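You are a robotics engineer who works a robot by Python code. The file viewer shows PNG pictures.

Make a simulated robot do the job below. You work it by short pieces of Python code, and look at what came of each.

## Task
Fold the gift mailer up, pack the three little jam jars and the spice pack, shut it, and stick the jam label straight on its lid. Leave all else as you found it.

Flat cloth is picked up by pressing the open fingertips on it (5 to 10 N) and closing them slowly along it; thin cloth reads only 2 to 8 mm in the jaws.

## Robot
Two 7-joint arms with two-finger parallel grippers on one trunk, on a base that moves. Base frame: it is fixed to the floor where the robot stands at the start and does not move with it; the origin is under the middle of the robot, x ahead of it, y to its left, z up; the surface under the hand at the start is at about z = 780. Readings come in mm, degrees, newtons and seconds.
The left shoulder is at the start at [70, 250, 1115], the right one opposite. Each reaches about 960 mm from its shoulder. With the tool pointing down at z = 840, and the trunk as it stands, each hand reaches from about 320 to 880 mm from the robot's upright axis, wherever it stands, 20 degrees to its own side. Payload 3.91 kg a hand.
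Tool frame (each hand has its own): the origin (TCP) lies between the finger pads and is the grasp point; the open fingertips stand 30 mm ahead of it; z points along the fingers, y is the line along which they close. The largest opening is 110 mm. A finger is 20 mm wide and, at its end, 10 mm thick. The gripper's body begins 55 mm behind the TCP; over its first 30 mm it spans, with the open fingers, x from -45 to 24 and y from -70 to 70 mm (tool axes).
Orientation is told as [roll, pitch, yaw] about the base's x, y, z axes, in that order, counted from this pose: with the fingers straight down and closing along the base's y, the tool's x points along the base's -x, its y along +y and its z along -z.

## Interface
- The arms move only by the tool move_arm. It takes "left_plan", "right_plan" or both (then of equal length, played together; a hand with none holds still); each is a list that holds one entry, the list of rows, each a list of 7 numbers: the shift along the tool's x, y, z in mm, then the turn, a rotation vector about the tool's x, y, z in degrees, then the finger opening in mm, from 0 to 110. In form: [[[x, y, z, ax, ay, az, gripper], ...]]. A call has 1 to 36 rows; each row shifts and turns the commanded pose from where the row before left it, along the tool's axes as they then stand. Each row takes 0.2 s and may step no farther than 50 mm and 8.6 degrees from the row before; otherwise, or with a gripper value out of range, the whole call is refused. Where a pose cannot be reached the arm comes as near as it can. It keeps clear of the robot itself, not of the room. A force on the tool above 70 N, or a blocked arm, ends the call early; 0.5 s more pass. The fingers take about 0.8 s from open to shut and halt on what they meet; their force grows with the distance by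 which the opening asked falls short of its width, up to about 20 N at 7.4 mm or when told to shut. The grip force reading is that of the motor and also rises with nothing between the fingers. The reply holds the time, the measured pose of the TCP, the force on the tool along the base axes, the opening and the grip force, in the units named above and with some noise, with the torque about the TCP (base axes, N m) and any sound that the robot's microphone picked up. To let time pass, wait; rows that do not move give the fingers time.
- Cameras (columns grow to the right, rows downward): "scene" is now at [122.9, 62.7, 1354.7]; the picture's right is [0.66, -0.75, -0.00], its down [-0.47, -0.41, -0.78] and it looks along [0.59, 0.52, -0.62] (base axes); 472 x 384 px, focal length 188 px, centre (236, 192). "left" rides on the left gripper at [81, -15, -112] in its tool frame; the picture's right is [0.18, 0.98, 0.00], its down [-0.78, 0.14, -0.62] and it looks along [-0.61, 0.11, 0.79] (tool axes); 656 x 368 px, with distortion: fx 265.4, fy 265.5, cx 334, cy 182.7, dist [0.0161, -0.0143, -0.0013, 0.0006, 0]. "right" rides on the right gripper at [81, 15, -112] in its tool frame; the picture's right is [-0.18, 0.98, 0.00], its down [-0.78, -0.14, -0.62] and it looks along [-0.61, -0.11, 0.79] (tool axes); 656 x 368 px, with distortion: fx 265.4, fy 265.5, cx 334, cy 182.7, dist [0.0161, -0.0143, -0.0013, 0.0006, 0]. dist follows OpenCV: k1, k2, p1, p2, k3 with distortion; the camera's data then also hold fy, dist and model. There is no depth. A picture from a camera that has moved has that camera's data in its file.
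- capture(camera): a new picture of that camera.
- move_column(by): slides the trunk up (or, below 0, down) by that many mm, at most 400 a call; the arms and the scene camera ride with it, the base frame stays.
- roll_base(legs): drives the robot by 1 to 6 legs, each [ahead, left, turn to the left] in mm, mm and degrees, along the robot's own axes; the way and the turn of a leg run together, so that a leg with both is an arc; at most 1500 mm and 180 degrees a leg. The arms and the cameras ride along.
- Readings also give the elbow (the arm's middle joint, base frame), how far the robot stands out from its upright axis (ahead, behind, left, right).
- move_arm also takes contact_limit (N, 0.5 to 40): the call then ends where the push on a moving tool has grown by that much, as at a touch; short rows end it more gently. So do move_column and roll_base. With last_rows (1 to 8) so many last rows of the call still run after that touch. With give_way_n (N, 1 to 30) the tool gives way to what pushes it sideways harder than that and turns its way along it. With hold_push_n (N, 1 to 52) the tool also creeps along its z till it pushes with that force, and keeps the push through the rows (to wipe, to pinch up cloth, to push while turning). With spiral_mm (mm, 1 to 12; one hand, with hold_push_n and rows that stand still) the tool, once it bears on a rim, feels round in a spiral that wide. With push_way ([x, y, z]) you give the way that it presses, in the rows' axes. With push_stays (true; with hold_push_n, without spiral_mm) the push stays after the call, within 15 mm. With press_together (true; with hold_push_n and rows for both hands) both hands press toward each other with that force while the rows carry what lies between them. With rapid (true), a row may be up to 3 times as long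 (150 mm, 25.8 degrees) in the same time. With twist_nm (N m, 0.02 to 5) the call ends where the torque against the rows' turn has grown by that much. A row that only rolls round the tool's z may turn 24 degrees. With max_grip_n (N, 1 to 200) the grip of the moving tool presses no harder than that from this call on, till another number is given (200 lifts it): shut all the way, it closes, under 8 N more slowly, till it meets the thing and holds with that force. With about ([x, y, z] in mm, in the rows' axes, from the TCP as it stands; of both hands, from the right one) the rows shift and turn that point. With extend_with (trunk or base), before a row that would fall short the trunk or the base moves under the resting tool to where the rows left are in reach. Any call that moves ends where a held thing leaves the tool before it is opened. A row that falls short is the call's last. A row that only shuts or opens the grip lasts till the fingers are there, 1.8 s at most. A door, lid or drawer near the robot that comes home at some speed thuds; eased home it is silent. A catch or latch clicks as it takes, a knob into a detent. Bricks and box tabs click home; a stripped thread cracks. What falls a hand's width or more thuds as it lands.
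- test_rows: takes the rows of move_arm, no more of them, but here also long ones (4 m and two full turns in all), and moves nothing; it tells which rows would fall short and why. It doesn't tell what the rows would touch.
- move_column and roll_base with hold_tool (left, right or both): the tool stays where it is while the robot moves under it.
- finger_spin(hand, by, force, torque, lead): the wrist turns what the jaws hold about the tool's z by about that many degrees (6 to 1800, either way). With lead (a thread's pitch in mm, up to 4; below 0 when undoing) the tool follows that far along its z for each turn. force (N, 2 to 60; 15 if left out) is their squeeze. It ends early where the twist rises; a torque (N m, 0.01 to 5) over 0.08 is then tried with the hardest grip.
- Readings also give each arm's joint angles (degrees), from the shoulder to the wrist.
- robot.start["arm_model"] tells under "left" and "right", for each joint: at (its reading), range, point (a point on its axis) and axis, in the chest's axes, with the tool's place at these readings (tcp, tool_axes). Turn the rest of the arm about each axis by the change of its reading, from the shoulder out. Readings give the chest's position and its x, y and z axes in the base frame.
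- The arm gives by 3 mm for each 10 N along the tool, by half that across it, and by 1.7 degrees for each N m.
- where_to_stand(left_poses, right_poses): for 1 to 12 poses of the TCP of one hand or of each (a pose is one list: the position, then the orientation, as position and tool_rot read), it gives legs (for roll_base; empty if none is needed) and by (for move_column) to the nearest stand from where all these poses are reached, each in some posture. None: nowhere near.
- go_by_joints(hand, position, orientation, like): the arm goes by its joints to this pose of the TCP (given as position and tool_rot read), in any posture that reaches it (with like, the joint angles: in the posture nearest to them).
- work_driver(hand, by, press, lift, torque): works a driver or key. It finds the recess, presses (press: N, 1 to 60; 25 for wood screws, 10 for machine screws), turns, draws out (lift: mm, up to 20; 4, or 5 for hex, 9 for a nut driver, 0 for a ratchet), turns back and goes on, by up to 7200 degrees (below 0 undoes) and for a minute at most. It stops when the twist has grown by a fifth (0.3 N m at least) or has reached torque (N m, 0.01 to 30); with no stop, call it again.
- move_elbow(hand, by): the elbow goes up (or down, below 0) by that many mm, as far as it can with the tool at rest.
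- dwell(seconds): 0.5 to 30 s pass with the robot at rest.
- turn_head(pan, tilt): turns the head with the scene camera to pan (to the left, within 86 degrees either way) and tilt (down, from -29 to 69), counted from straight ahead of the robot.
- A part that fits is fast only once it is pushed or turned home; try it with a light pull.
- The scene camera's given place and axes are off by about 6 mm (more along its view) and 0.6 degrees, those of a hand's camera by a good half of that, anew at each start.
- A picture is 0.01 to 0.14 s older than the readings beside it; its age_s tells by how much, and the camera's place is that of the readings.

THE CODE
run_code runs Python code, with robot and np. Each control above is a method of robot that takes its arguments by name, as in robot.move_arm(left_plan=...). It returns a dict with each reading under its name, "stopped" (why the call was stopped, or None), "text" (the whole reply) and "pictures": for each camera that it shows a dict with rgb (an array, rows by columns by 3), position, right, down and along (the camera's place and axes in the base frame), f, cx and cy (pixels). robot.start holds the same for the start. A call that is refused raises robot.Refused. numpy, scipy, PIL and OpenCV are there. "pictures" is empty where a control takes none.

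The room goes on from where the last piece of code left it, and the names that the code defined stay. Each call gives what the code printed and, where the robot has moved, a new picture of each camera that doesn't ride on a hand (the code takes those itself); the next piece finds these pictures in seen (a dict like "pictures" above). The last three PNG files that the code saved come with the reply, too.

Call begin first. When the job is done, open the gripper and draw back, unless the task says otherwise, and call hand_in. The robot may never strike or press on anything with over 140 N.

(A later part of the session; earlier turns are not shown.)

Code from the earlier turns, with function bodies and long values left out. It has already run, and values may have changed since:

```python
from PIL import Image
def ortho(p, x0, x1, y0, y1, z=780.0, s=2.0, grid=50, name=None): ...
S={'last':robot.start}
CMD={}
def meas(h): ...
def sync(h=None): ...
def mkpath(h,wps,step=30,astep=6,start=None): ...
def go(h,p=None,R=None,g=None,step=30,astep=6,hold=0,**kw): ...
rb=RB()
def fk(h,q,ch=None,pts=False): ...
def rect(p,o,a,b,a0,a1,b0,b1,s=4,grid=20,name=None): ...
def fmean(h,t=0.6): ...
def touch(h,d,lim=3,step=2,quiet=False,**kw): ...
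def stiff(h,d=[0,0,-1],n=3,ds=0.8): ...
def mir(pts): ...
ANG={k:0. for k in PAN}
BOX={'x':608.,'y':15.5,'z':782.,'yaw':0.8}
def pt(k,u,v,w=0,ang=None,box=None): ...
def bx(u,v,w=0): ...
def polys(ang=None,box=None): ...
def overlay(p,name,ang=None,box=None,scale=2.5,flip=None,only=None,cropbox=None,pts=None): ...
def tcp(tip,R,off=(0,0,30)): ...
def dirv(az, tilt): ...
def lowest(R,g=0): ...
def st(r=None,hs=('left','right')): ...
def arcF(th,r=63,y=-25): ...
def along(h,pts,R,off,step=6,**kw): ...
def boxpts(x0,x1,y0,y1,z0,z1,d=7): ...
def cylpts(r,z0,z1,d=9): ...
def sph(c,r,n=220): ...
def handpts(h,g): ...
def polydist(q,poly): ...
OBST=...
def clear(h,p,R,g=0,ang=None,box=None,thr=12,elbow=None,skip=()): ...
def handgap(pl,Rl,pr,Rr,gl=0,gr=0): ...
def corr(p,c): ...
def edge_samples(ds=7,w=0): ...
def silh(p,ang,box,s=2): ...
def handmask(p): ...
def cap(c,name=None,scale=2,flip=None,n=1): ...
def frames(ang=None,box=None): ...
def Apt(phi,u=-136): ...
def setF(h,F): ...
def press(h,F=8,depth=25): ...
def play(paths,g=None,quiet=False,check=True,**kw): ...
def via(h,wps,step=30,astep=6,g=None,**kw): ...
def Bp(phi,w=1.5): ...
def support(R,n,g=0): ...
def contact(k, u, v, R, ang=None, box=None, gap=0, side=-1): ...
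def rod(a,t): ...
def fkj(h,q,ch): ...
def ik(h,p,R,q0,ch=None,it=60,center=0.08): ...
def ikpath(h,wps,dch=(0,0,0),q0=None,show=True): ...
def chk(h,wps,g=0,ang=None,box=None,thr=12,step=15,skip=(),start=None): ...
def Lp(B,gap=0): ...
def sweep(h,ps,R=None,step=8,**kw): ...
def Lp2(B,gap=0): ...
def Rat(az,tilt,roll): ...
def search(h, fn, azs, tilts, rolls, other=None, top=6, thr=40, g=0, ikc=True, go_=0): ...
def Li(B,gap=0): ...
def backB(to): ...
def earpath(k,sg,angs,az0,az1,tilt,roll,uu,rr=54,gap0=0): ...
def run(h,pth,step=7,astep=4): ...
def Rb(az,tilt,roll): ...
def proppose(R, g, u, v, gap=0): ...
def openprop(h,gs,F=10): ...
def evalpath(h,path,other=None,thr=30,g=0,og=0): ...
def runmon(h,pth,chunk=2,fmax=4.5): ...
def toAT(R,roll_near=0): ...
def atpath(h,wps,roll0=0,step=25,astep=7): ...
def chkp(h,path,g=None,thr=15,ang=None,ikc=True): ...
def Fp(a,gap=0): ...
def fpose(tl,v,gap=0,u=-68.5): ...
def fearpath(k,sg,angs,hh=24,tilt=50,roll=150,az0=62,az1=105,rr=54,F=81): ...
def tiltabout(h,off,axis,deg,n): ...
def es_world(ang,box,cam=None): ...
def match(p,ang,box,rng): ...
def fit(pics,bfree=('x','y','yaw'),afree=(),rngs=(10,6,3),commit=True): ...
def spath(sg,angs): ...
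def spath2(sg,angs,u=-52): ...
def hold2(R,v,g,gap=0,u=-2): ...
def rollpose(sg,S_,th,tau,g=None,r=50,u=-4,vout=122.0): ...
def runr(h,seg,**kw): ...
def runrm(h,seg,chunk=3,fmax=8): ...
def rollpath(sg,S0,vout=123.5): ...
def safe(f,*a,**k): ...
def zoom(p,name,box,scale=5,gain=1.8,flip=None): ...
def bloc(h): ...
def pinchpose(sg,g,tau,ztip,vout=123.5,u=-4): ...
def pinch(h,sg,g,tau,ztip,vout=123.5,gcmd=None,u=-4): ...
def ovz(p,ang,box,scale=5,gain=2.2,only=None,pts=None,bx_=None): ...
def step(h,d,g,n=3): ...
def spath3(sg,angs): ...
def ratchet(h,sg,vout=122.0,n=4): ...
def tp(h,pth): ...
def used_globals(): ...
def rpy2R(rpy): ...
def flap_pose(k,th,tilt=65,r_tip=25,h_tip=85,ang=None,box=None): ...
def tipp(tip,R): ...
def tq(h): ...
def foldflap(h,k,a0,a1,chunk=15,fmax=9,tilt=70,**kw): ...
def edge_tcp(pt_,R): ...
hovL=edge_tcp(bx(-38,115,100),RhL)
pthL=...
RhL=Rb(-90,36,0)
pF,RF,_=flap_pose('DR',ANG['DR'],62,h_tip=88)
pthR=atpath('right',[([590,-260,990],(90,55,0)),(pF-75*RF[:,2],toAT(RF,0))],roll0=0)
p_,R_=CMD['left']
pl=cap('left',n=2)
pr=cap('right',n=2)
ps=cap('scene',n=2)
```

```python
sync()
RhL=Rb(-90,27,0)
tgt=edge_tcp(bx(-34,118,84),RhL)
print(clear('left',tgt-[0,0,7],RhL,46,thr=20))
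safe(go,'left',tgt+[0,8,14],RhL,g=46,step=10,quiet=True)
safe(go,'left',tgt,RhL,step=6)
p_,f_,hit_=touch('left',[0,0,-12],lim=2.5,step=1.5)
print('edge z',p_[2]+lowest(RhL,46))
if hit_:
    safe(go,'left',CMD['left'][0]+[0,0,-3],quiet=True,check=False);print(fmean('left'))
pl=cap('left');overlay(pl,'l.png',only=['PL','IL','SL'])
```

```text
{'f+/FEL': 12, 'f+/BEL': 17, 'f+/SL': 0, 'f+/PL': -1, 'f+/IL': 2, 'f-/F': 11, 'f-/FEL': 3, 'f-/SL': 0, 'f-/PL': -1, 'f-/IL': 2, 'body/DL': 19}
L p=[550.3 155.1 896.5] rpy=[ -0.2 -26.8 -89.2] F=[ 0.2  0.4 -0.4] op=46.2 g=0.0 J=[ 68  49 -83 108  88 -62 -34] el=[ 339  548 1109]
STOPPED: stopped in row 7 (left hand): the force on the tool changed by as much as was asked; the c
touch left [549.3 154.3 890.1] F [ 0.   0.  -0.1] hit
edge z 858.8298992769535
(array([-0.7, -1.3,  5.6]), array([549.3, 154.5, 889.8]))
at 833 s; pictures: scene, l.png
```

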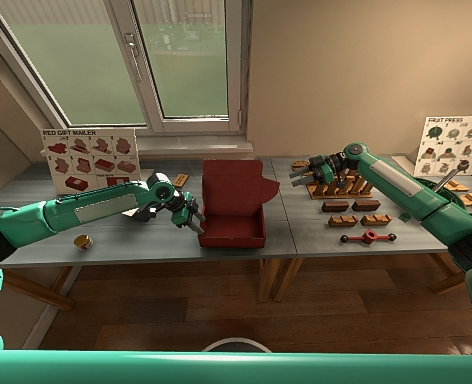

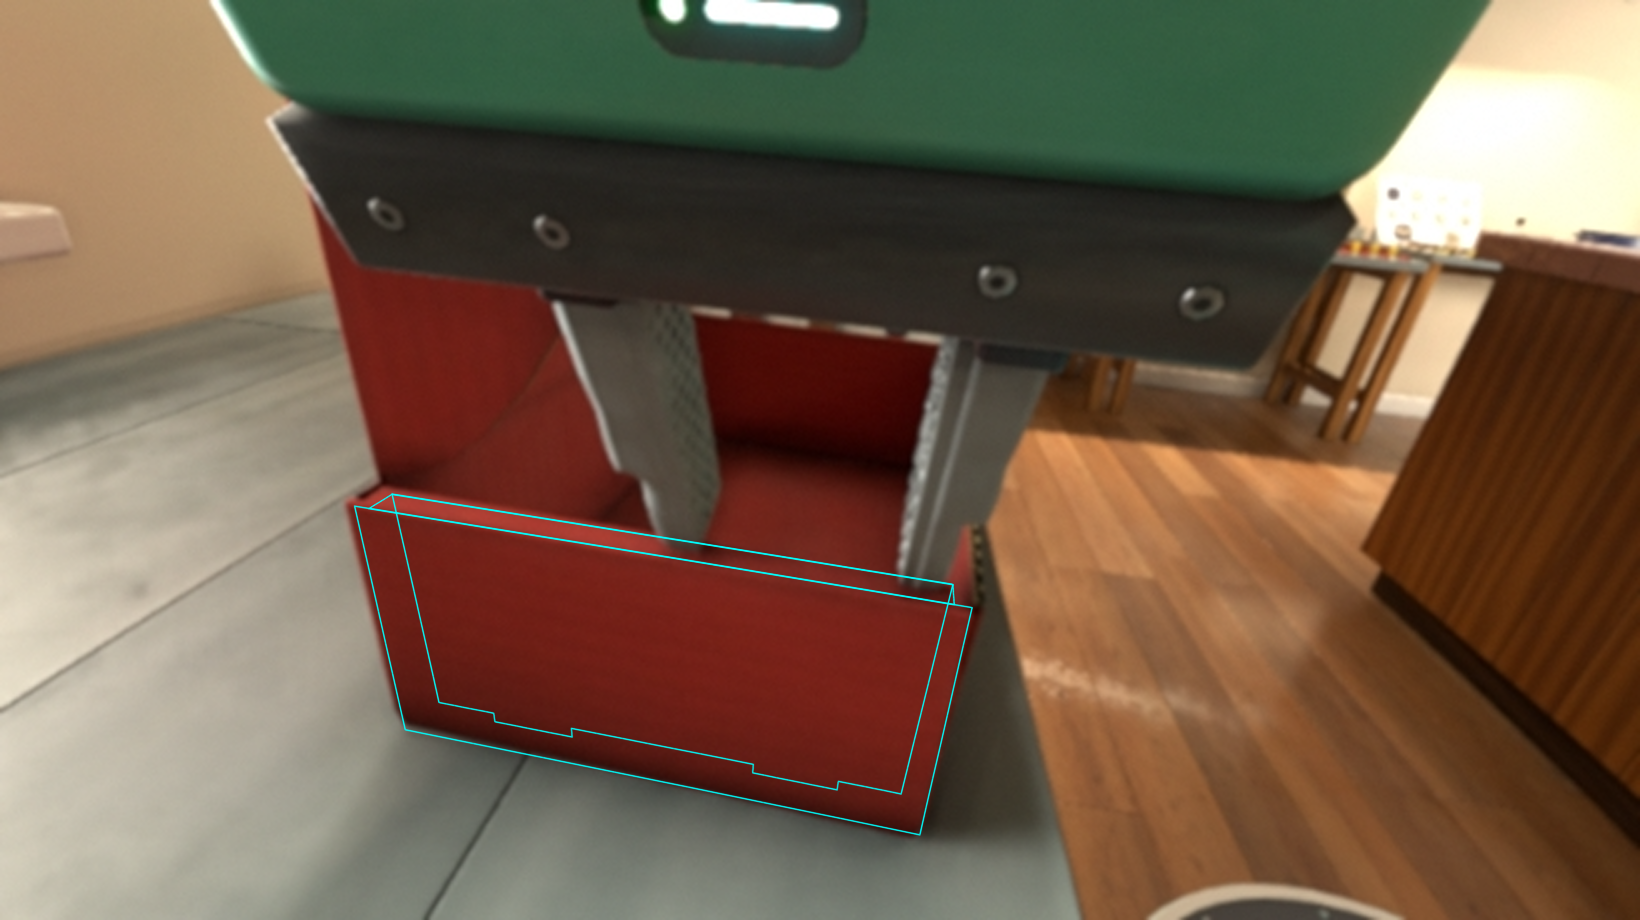

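```python
p_=CMD['left'][0].copy()
safe(go,'left',p_+[0,0,6],quiet=True,check=False)
safe(go,'left',p_+[0,3,6],quiet=True,check=False)
safe(go,'left',p_+[0,3,-2],quiet=True,check=False,step=3)
setF('left',12)
ANG['DR']=4
for tilt,ht in ((55,88),(62,88),(70,90)):
    pF,RF,_=flap_pose('DR',4,tilt,h_tip=ht)
    pth=mkpath('right',[(pF,RF)],step=45,astep=8)+[flap_pose('DR',t,tilt,h_tip=ht)[:2] for t in np.arange(9,136,5)]
    print(tilt,len(pth),tp('right',pth)[:260], evalpath('right',[(*flap_pose('DR',t,tilt,h_tip=ht),) for t in (63,80,100,120,134)],meas('left'),thr=25,g=5,og=46))
```

```text
hold left F [-0.9  0.5 11.2] p [549.9 157.1 888.6]
55 29 every row is in reach {'f+/lid': 4, 'f+/DR': 1, 'f-/lid': 14, 'f-/DR': 1, 'hand': 52, 'body/lid': 18, 'body/T': 15}
62 29 every row is in reach {'f+/lid': 4, 'f+/DR': 1, 'f-/lid': 15, 'f-/DR': 1, 'hand': 50, 'body/lid': 21, 'body/T': 21}
70 29 every row is in reach {'f+/lid': 5, 'f+/DR': 1, 'f-/lid': 16, 'f-/DR': 1, 'hand': 31}
at 837 s; pictures: scene
```

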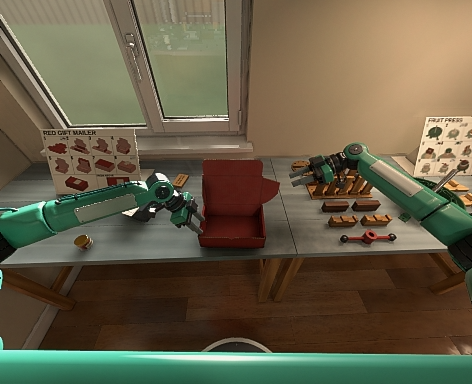

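```python
sync('right')
pF,RF,_=flap_pose('DR',4,62,h_tip=88)
safe(go,'right',pF-55*RF[:,2],RF,g=30,step=15,quiet=True)
safe(go,'right',pF,RF,step=10,contact_limit=4)
safe(go,'right',pF,RF,g=5,hold=2,quiet=True);print(tq('right'))
thR=safe(foldflap,'right','DR',4,134,tilt=62,h_tip=88,chunk=19)
pr=cap('right');overlay(pr,'r.png',ang=dict(ANG,DR=130));pl=cap('left');overlay(pl,'l.png',ang=dict(ANG,DR=130))
```

```text
R p=[ 668.3 -126.   961.6] rpy=[  5.6 -61.7  81.5] F=[-0.5 -1.   1.1] op=30.3 g=0.1 J=[ 57  42 -62  84 121 -58 -65] el=[ 347 -493 1051]
(array([-0.2,  0.2,  0.3]), array([-0., -0.,  0.]))
23 F tool [ 0.6 -0.4 -1.1] Mz 0.1 Mhinge 0.12 gap 248 J [ 99 104 -35 -39] op 5.8
42 F tool [ 0.1 -0.8 -2. ] Mz 0.06 Mhinge 0.1 gap 240 J [111  55 -30  17] op 5.7
61 F tool [ 0.1 -1.2 -0.4] Mz 0.05 Mhinge 0.11 gap 222 J [118  23 -52  46] op 5.0
80 F tool [ 0.3 -1.4 -0.2] Mz 0.04 Mhinge 0.111 gap 188 J [119   4 -75  60] op 5.3
99 F tool [-0.6 -2.4 -0.1] Mz -0.03 Mhinge 0.086 gap 147 J [115  -8 -95  68] op 5.4
118 F tool [-1.3 -2.8  0.6] Mz -0.07 Mhinge 0.068 gap 98 J [ 105  -17 -111   74] op 5.3
134 F tool [-0.6 -2.2  0.9] Mz 0.02 Mhinge 0.131 gap 51 J [  94  -36 -116   70] op 5.2
at 855 s; pictures: scene, r.png, l.png
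```

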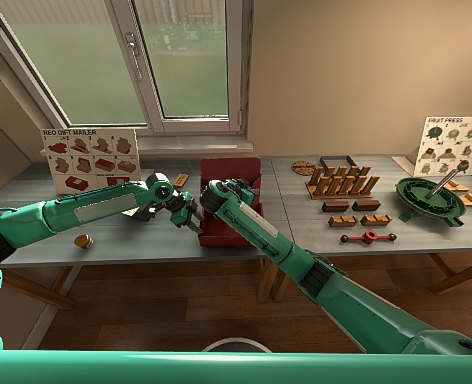

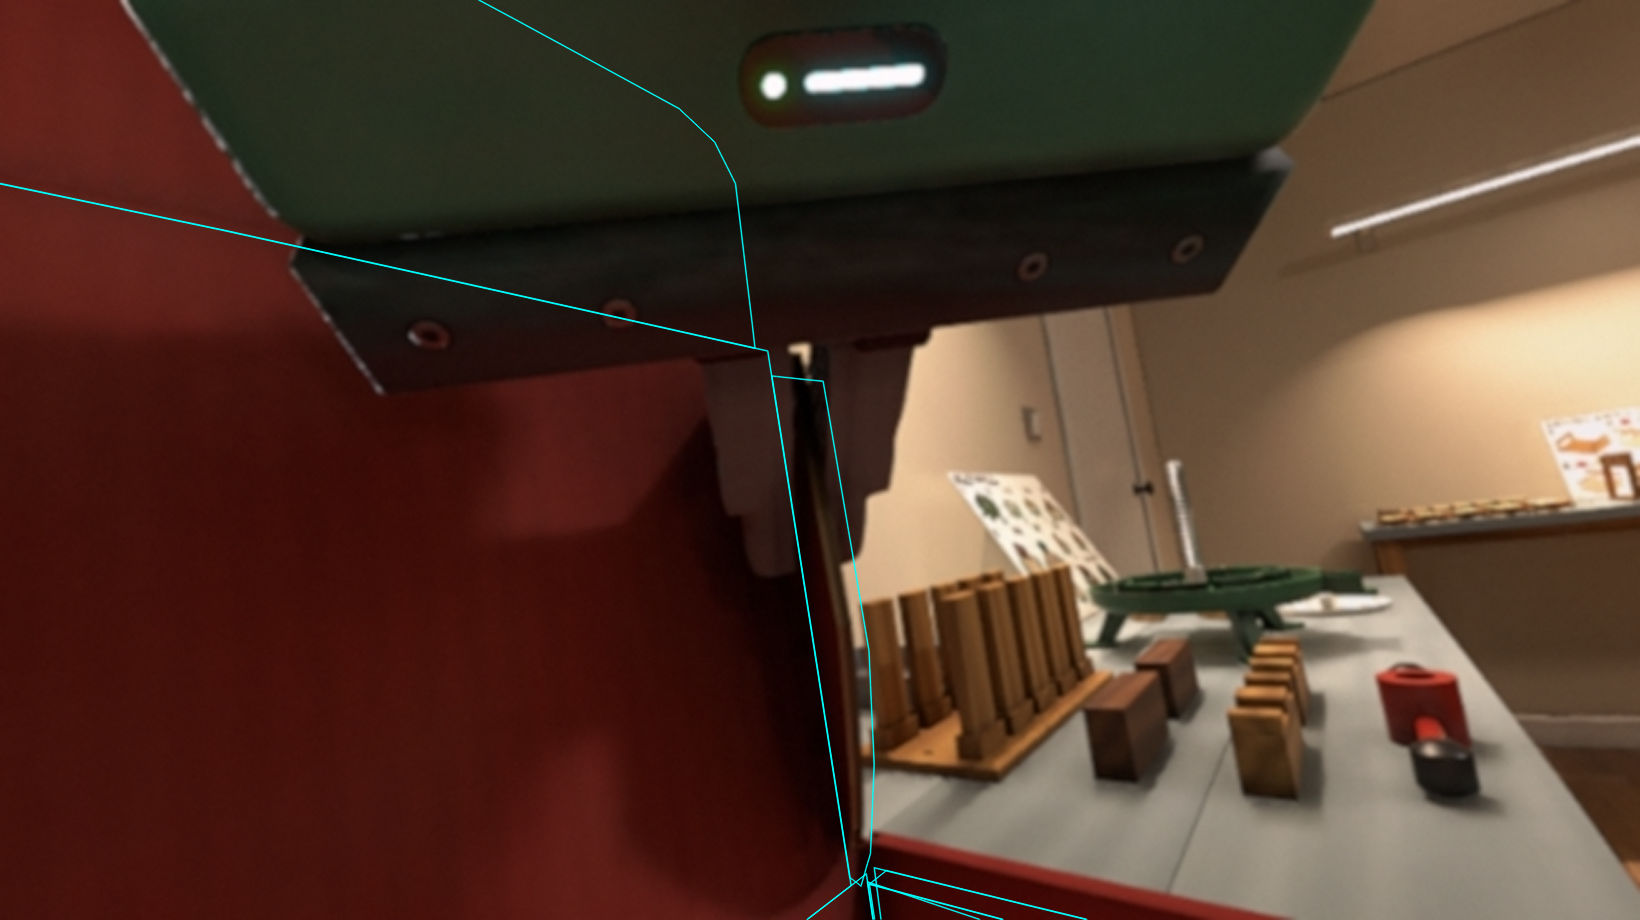

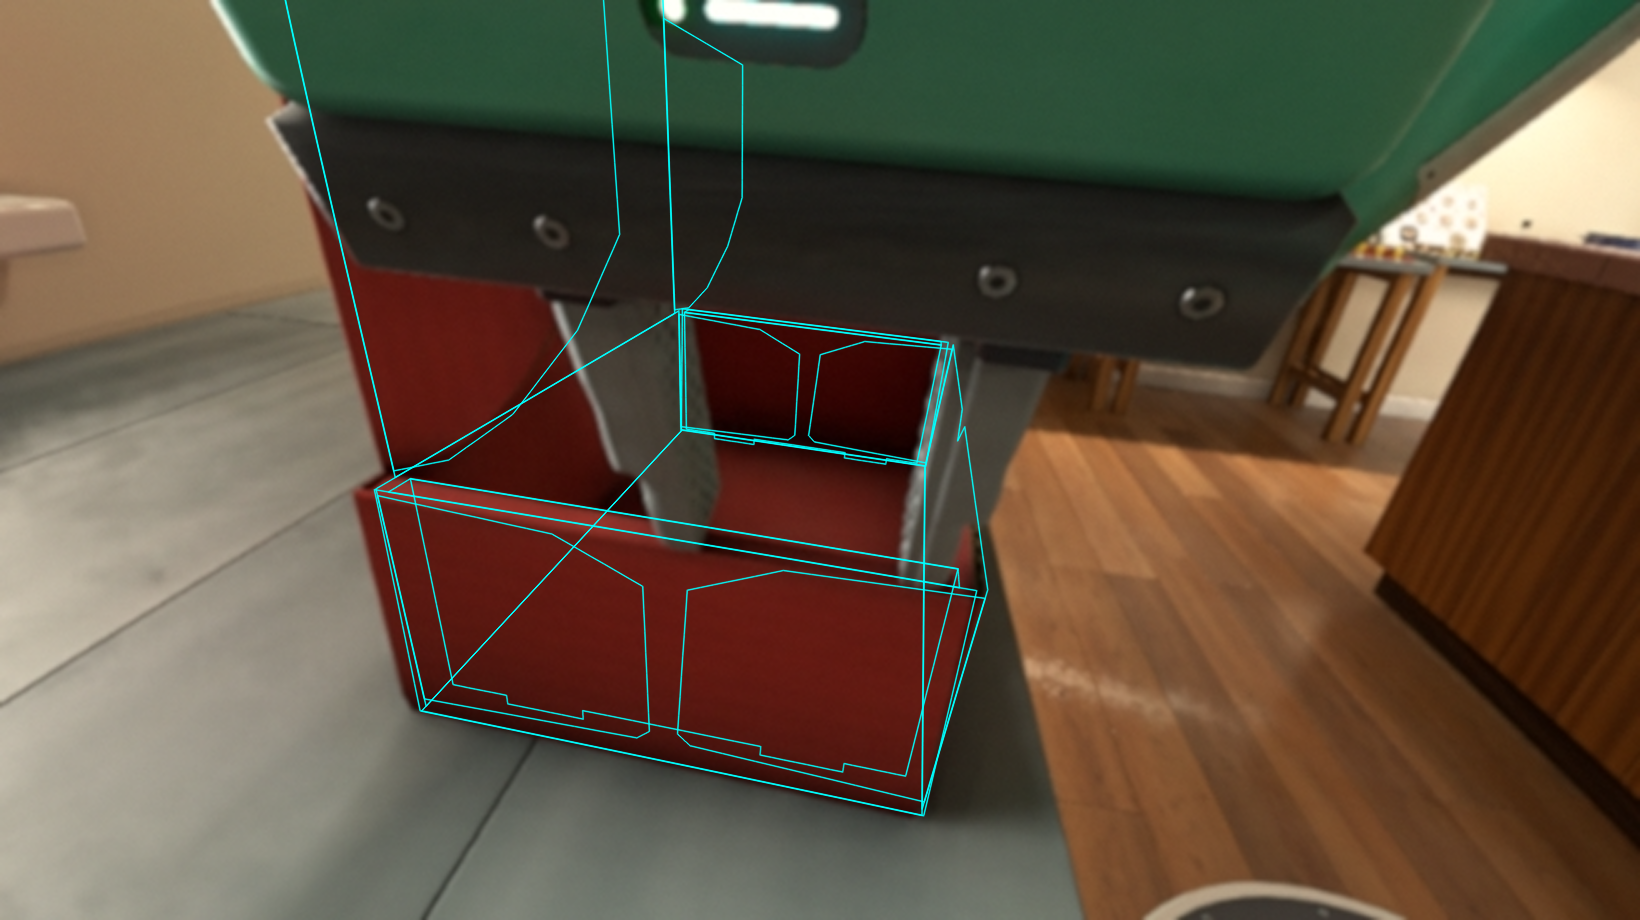

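```python
rb.dwell(seconds=1.0)
safe(foldflap,'right','DR',134,96,tilt=62,h_tip=88,chunk=19)
safe(go,'right',None,None,g=24,hold=2,quiet=True)
p_,R_=CMD['right']
safe(go,'right',p_-70*R_[:,2],step=12)
safe(go,'left',CMD['left'][0]+[0,0,8],quiet=True,check=False,step=4);sync()
safe(go,'left',CMD['left'][0]+[-10,50,60],quiet=True)
ANG['DR']=94;ANG['DL']=94
pl=cap('left',n=2);pr=cap('right',n=2);ps=cap('scene',n=2)
fit([pl,pr,ps],('x','y','yaw'),('lid','DL','DR','T'))
overlay(pl,'l.png');overlay(pr,'r.png');overlay(ps,'s.png',scale=6,cropbox=(150,140,330,280))
```

```text
115 F tool [ 0.4 -0.9 -0.3] Mz -0.03 Mhinge 0.017 gap 109 J [ 107  -33 -101   56] op 5.1
96 F tool [-0.  -0.7 -0.3] Mz -0.01 Mhinge 0.026 gap 154 J [116 -17 -88  47] op 4.8
R p=[560.5 -63.7 999.1] rpy=[ -1.1 -60.   -4.9] F=[ 0.6  0.5 -0.7] op=23.7 g=0.0 J=[ 26  11 -46 126 -20 -98  46] el=[ 266 -305  864]
fit n [203, 54, 272] med 0.76 {'x': 585.4, 'y': 33.2, 'yaw': -0.4} {'lid': (-3.2, 43), 'DL': (96.5, 49), 'DR': (92.9, 40), 'T': (3.9, 62)}
at 866 s; pictures: scene, l.png, r.png, s.png
```

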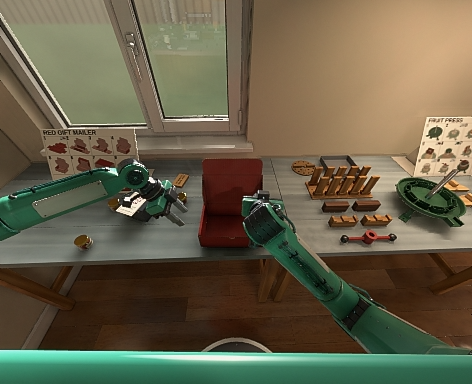

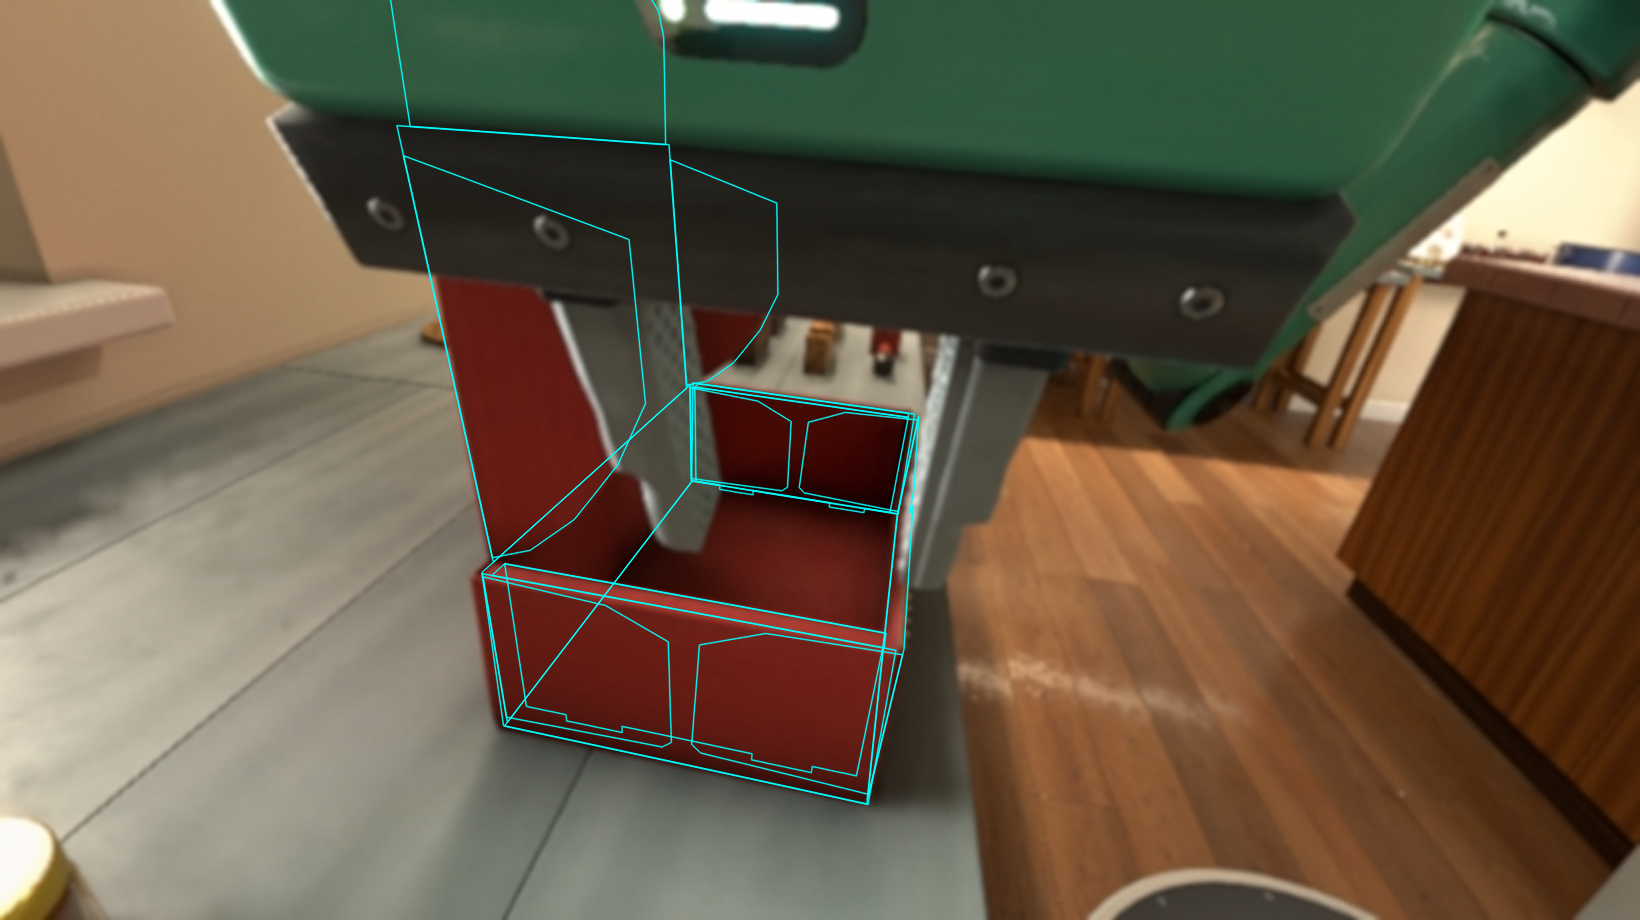

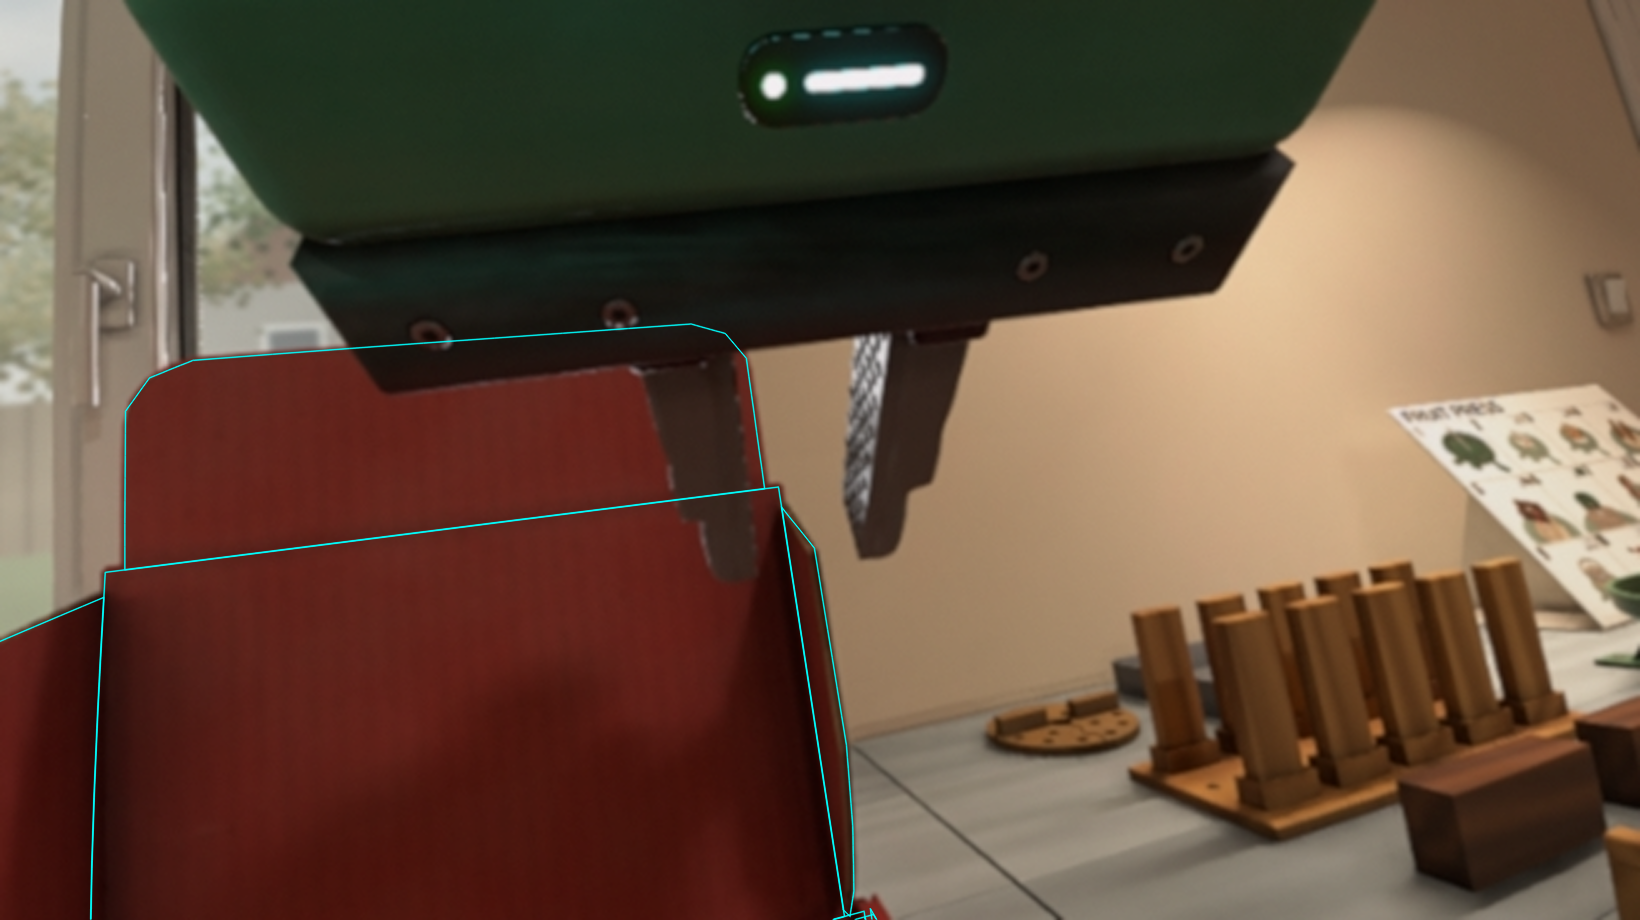

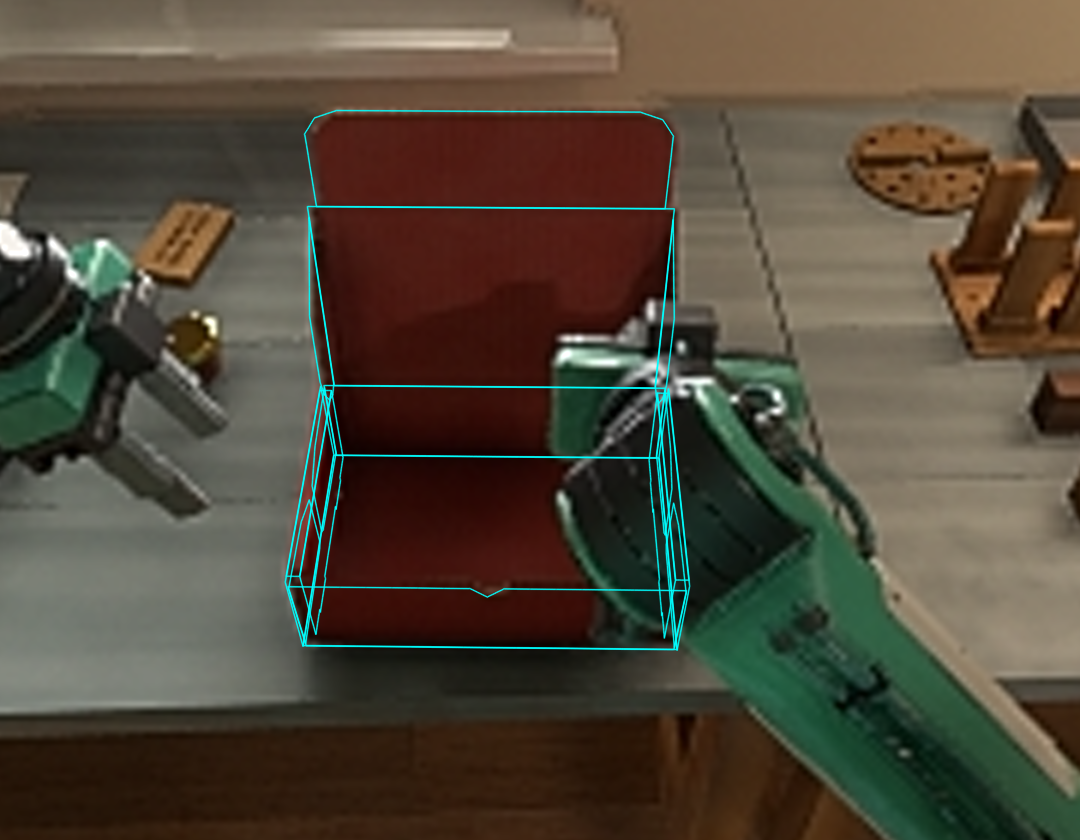

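```python
pthR=atpath('right',[([540,-150,1010],(20,50,0)),([540,-230,1000],(75,32,0))],roll0=0)
chkp('right',pthR,24,25)
pthL=mkpath('left',[([560,270,980],Rat(-45,10,0)),([730,290,940],Rat(0,0,0))],step=25)
chkp('left',pthL,100,25)
safe(play,{'left':pthL,'right':pthR},{'left':100,'right':90})
V1=cap('left','l.png',n=2)
```

```text
chk right {'f+/DR': 24, 'hand': 227}
   ik worst 0.0 end [ 38  52 -30 116  84 -86 -29] [ 250 -550 1018] min elbow z 863
chk left {'hand': 199}
   ik worst 0.0 end [ 80  36 -85  71  83 -87  34] [ 410  481 1154] min elbow z 1137
L p=[730.6 287.8 939.8] rpy=[ 0.   0.2 -0.3] F=[0.8 0.1 0.7] op=99.9 g=0.1 J=[ 79  36 -83  71  82 -87  34] el=[ 407  479 1150]
R p=[ 540.  -231.1  999.8] rpy=[  0.2 -32.2  75.1] F=[ 0.6 -0.2  0.8] op=90.3 g=0.0 J=[ 34  47 -23 116  81 -92 -30] el=[ 254 -529  989]
at 869 s; pictures: scene, l.png
```

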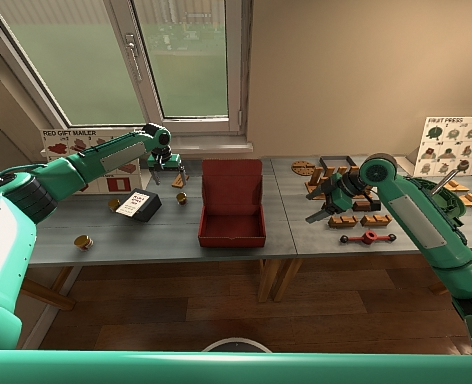

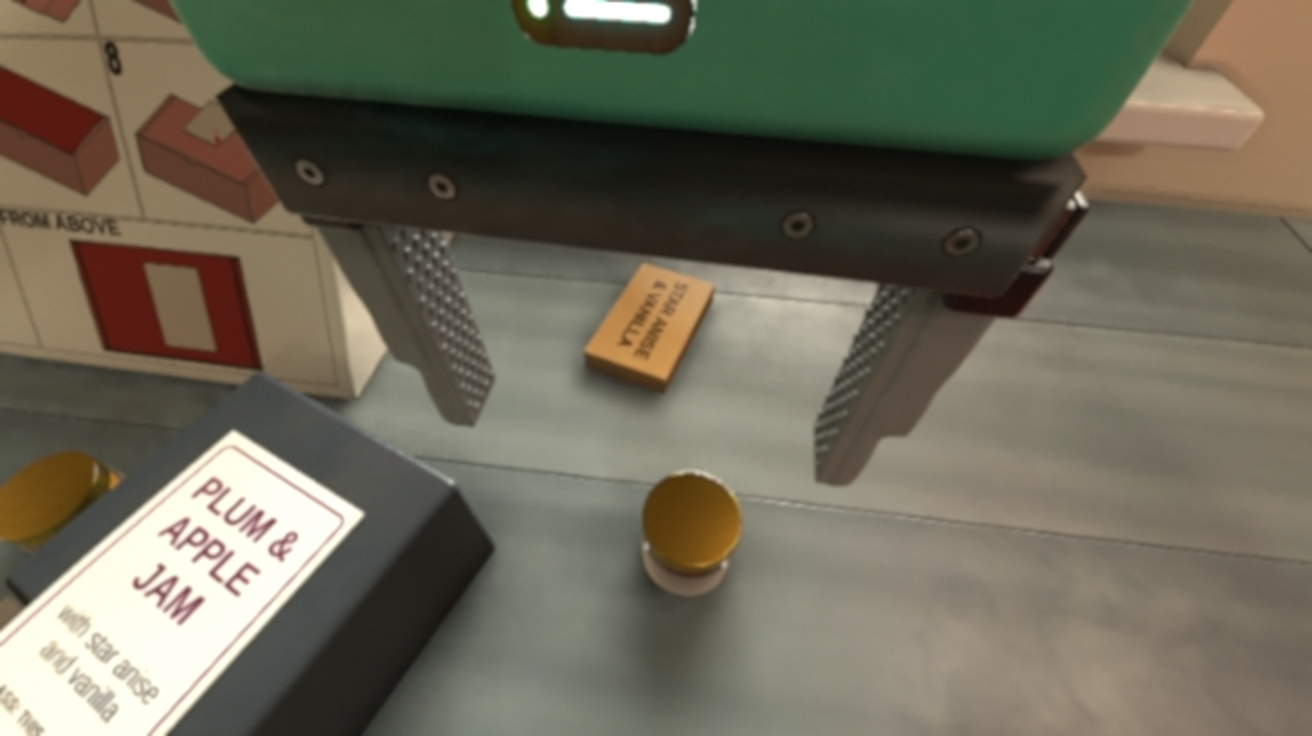

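```python
safe(go,'left',[810,250,930],Rat(0,8,0),step=25)
V2=cap('left','l.png',n=2)
a=ortho(V1,690,970,220,380,z=826,s=3,grid=20);b=ortho(V2,690,970,220,380,z=826,s=3,grid=20)
c=ortho(V1,690,970,220,380,z=797,s=3,grid=20);d=ortho(V2,690,970,220,380,z=797,s=3,grid=20)
Image.fromarray(np.hstack([a,b,c,d])).save('o.png')
```

```text
L p=[809.3 249.4 928.2] rpy=[-0.2 -7.8 -0.2] F=[-0.4 -0.1  0.8] op=99.9 g=0.1 J=[ 80  25 -84  54  78 -79  29] el=[ 448  411 1148]
at 871 s; pictures: scene, l.png, o.png
```

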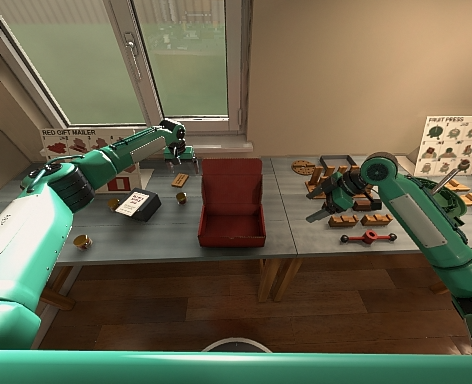

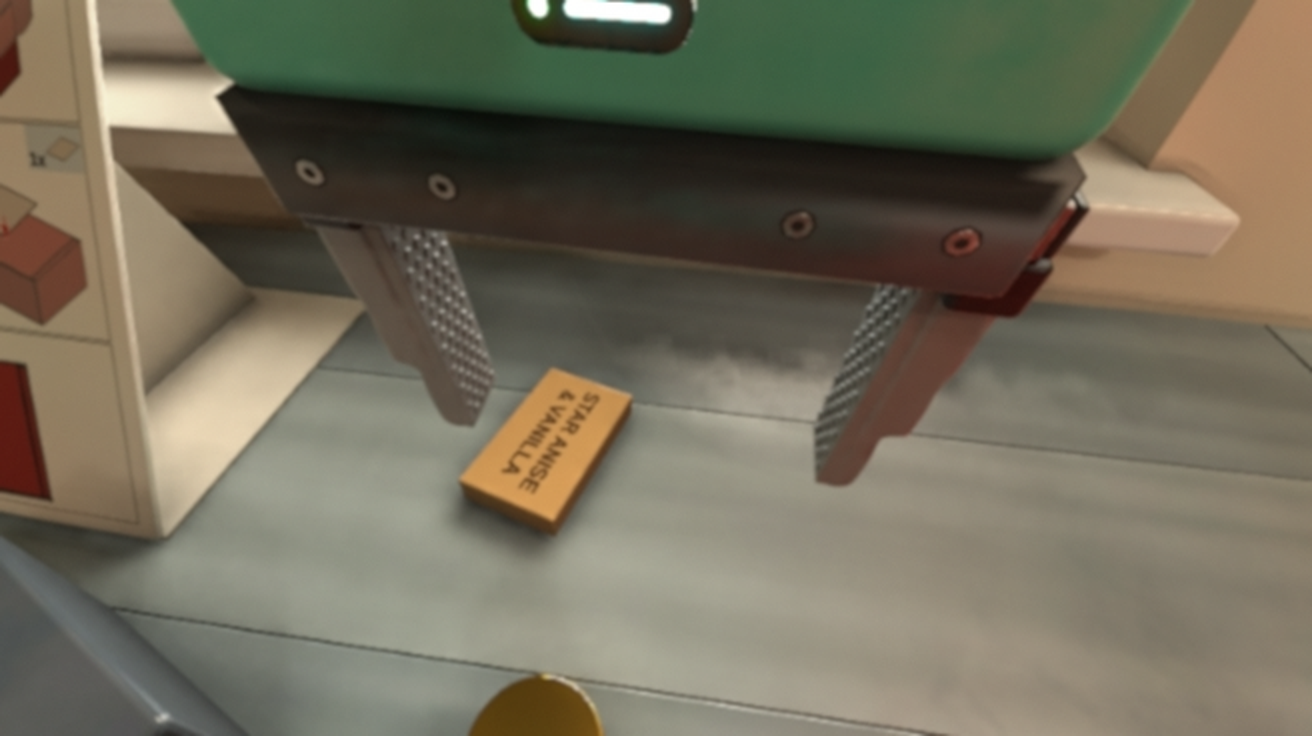

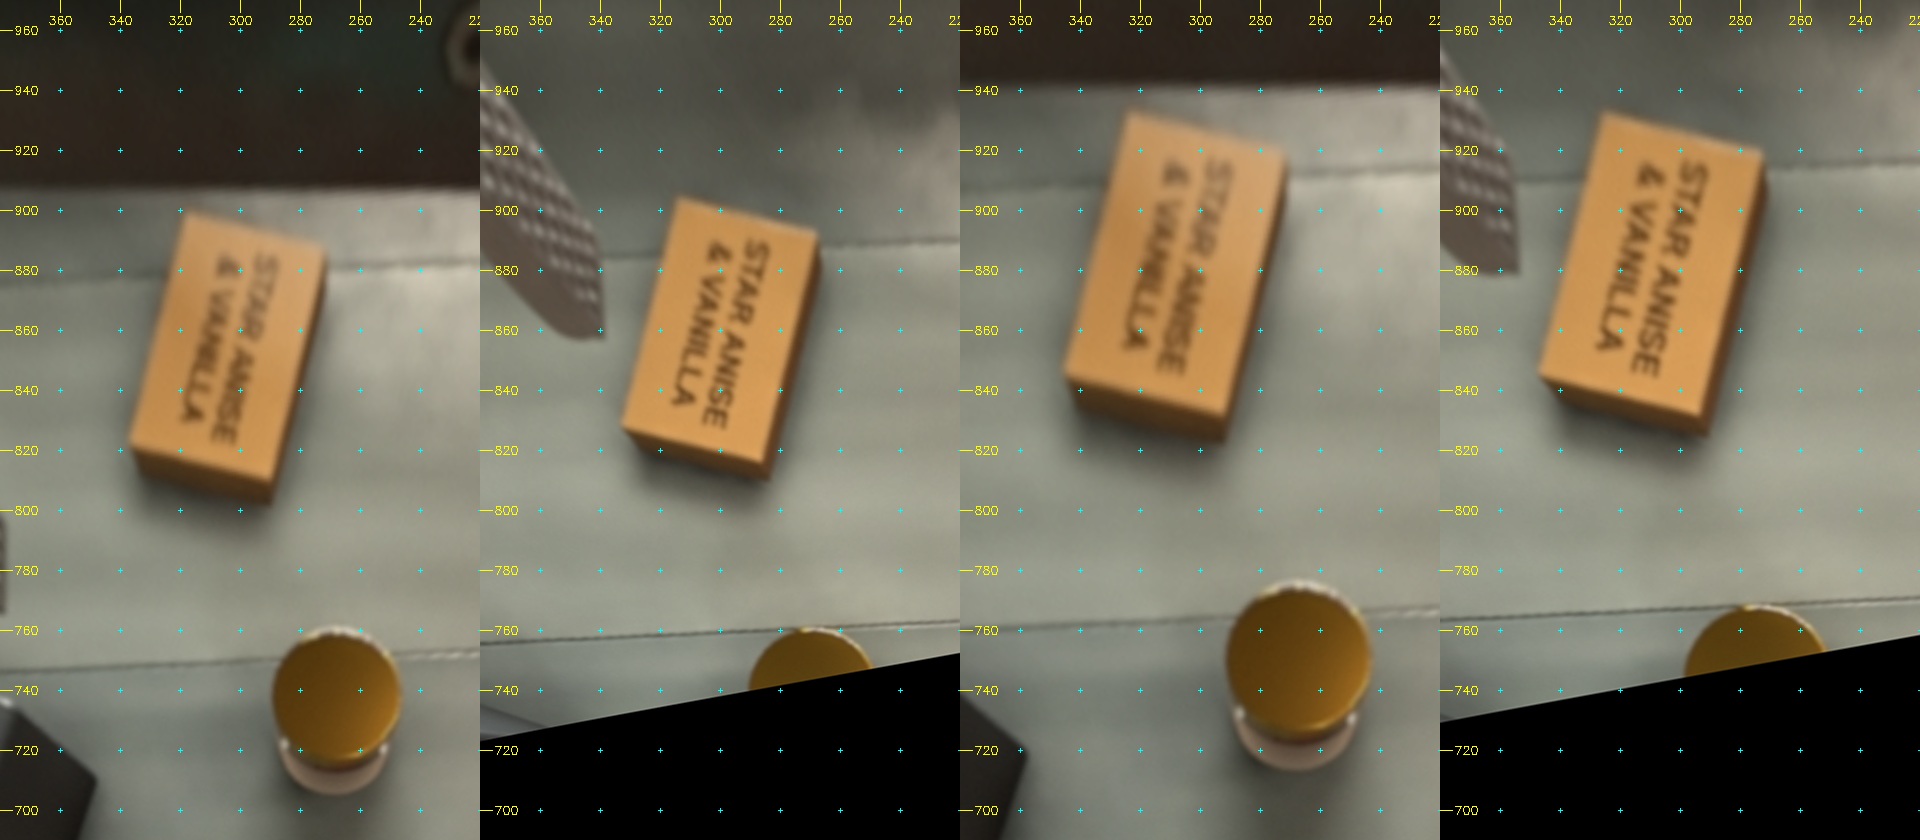

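```python
ANG['T']=1.0
OBST['spice']=((828,936),(270,348),(780,799));OBST.pop('jarA',None)
RA=Rat(-60,0,0)
JA=np.array([739.5,268.3])
pth=mkpath('left',[([*JA,900],RA)],step=25)
chkp('left',pth+[(np.array([*JA,820.]),RA)],70,20)
safe(play,{'left':pth},{'left':70})
p=cap('left');im=ortho(p,690,790,220,320,z=826,s=5,grid=10,name='o.png')
for nm,(u,v),R_ in (('1',(-25,68),Rb(-90,0,0)),('2',(-25,16),Rb(-90,0,0)),('3',(25,40),Rb(0,10,0))):
    print(nm,evalpath('left',[(tipp(bx(u,v,11.5+dz),R_),R_,None) for dz in (0,30,60,90)],meas('right'),thr=20,g=53,og=90))
```

```text
chk left {'hand': 447, 'f+/table': 10, 'f-/table': 10}
   ik worst 0.0 end [ 72  30 -88  62  80 -77 -28] [ 421  441 1101] min elbow z 1101
L p=[740.6 268.3 898.2] rpy=[ -0.1   0.1 -60.4] F=[ 0.2 -0.   0.2] op=70.2 g=0.1 J=[ 78  32 -87  66  82 -83 -26] el=[ 421  458 1139]
1 {'f+/base': 10, 'f+/table': 13, 'f-/base': 10, 'f-/F': 10, 'f-/table': 13, 'body/F': 19, 'body/DL': 10, 'wrist/DL': 14, 'hand': 250}
2 {'f+/base': 10, 'f+/table': 13, 'f-/base': 10, 'f-/F': 10, 'f-/table': 13, 'body/F': 19, 'hand': 200}
3 {'f+/base': 8, 'f+/table': 11, 'f-/base': 8, 'f-/table': 11, 'body/PL': 19, 'body/IL': 19, 'body/DL': 5, 'hand': 221, 'f+/DL': 20}
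at 873 s; pictures: scene, o.png
```

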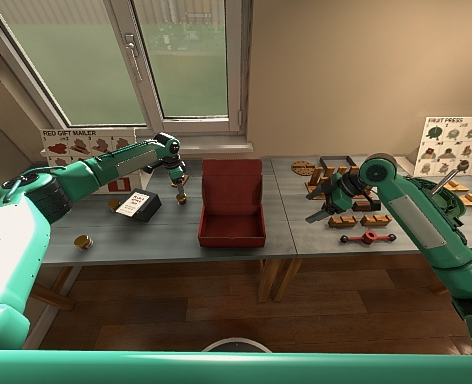

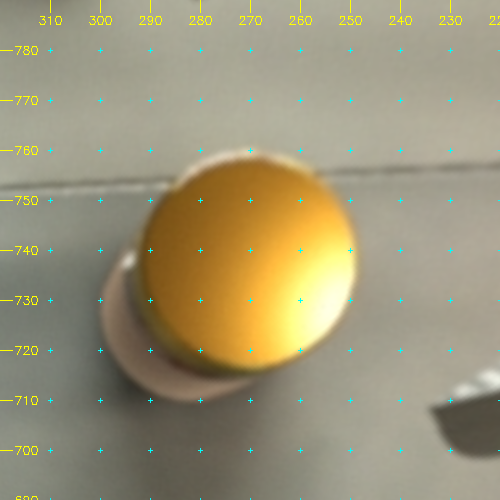

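```python
sync('left')
def pick(h,p,R,g0,lift=30,gn=None):
    r=go(h,p,R,g=g0,step=8,contact_limit=5,quiet=True)
    assert not r['stopped'],'touched on the way down'
    f0,_=fmean(h)
    kw={'max_grip_n':gn} if gn else {}
    go(h,None,None,g=0,hold=5,quiet=True,check=False,**kw)
    print('gripped op',S['last'][h+'_opening'],'gf',S['last'][h+'_grip_force'],'F',fmean(h)[0],'at',meas(h)[0])
    go(h,CMD[h][0]+[0,0,lift],step=8,quiet=True)
    f1,_=fmean(h,1.0);print('lifted op',S['last'][h+'_opening'],'weight',(f0-f1).round(2))
safe(pick,'left',[738.5,269.5,821],RA,68,40)
p=cap('left','l.png')
```

```text
gripped op 44.3 gf 20.2 F [0.  0.4 0.1] at [737.4 269.3 821.2]
lifted op 44.3 weight [0.4 0.6 0.7]
at 882 s; pictures: scene, l.png
```

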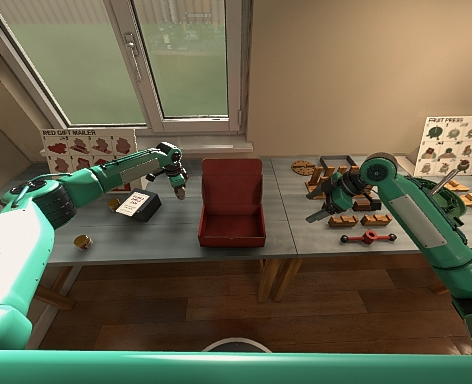

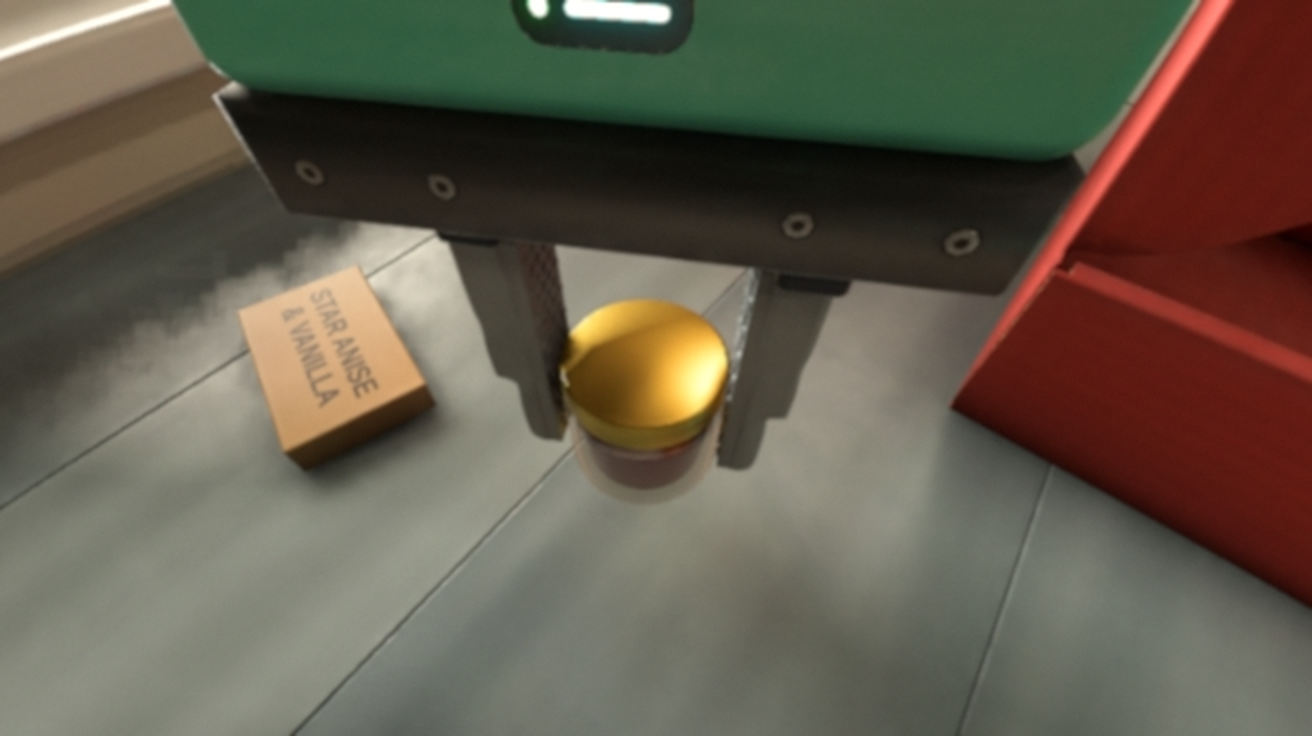

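```python
def place(h,p,R,g1,above=12,up=110):
    p=np.array(p,float)
    r=go(h,p+[0,0,above],R,step=10,contact_limit=4,quiet=True)
    assert not r['stopped'],'touched early'
    r=go(h,p+[0,0,-5],R,step=1.5,contact_limit=2.5,quiet=True)
    f,q=fmean(h);print('set down' if r['stopped'] else 'NO TOUCH',q,'expected',p,'F',f)
    assert r['stopped']
    go(h,None,None,g=g1,hold=3,quiet=True,check=False)
    sync(h)
    r=go(h,CMD[h][0]+[0,0,up],step=12,contact_limit=4,quiet=True)
    assert not r['stopped'],'touched on the way up'
R1=Rb(-90,0,0);T1=bx(-25,68,1.5+41)
pth=mkpath('left',[([738,275,935],RA),([620,275,935],R1),([515,250,935],R1),([515,T1[1],935],R1),([T1[0],T1[1],930],R1)],step=22)
chkp('left',pth,45,20)
safe(play,{'left':pth})
pl=cap('left',n=2);pr=cap('right',n=2)
fit([pl,pr],('x','y','yaw'),('DL','DR','lid'),commit=False)
overlay(pl,'l.png');overlay(pr,'r.png')
```

```text
chk left {'hand': 251, 'body/DL': 10}
   ik worst 0.0 end [ 81  31 -92 104  81 -85 -17] [ 431  446 1157] min elbow z 1130
L p=[559.8 100.  931.1] rpy=[ -0.1   0.  -90.1] F=[-0.4 -0.  -0.8] op=44.3 g=19.9 J=[ 79  31 -89 103  79 -88 -17] el=[ 429  451 1144]
fit n [86, 221] med 0.79 {'x': 588.0, 'y': 33.0, 'yaw': 0.8} {'DL': (109.1, 8), 'DR': (140.0, 18), 'lid': (-1.9, 34)}
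at 887 s; pictures: scene, l.png, r.png
```

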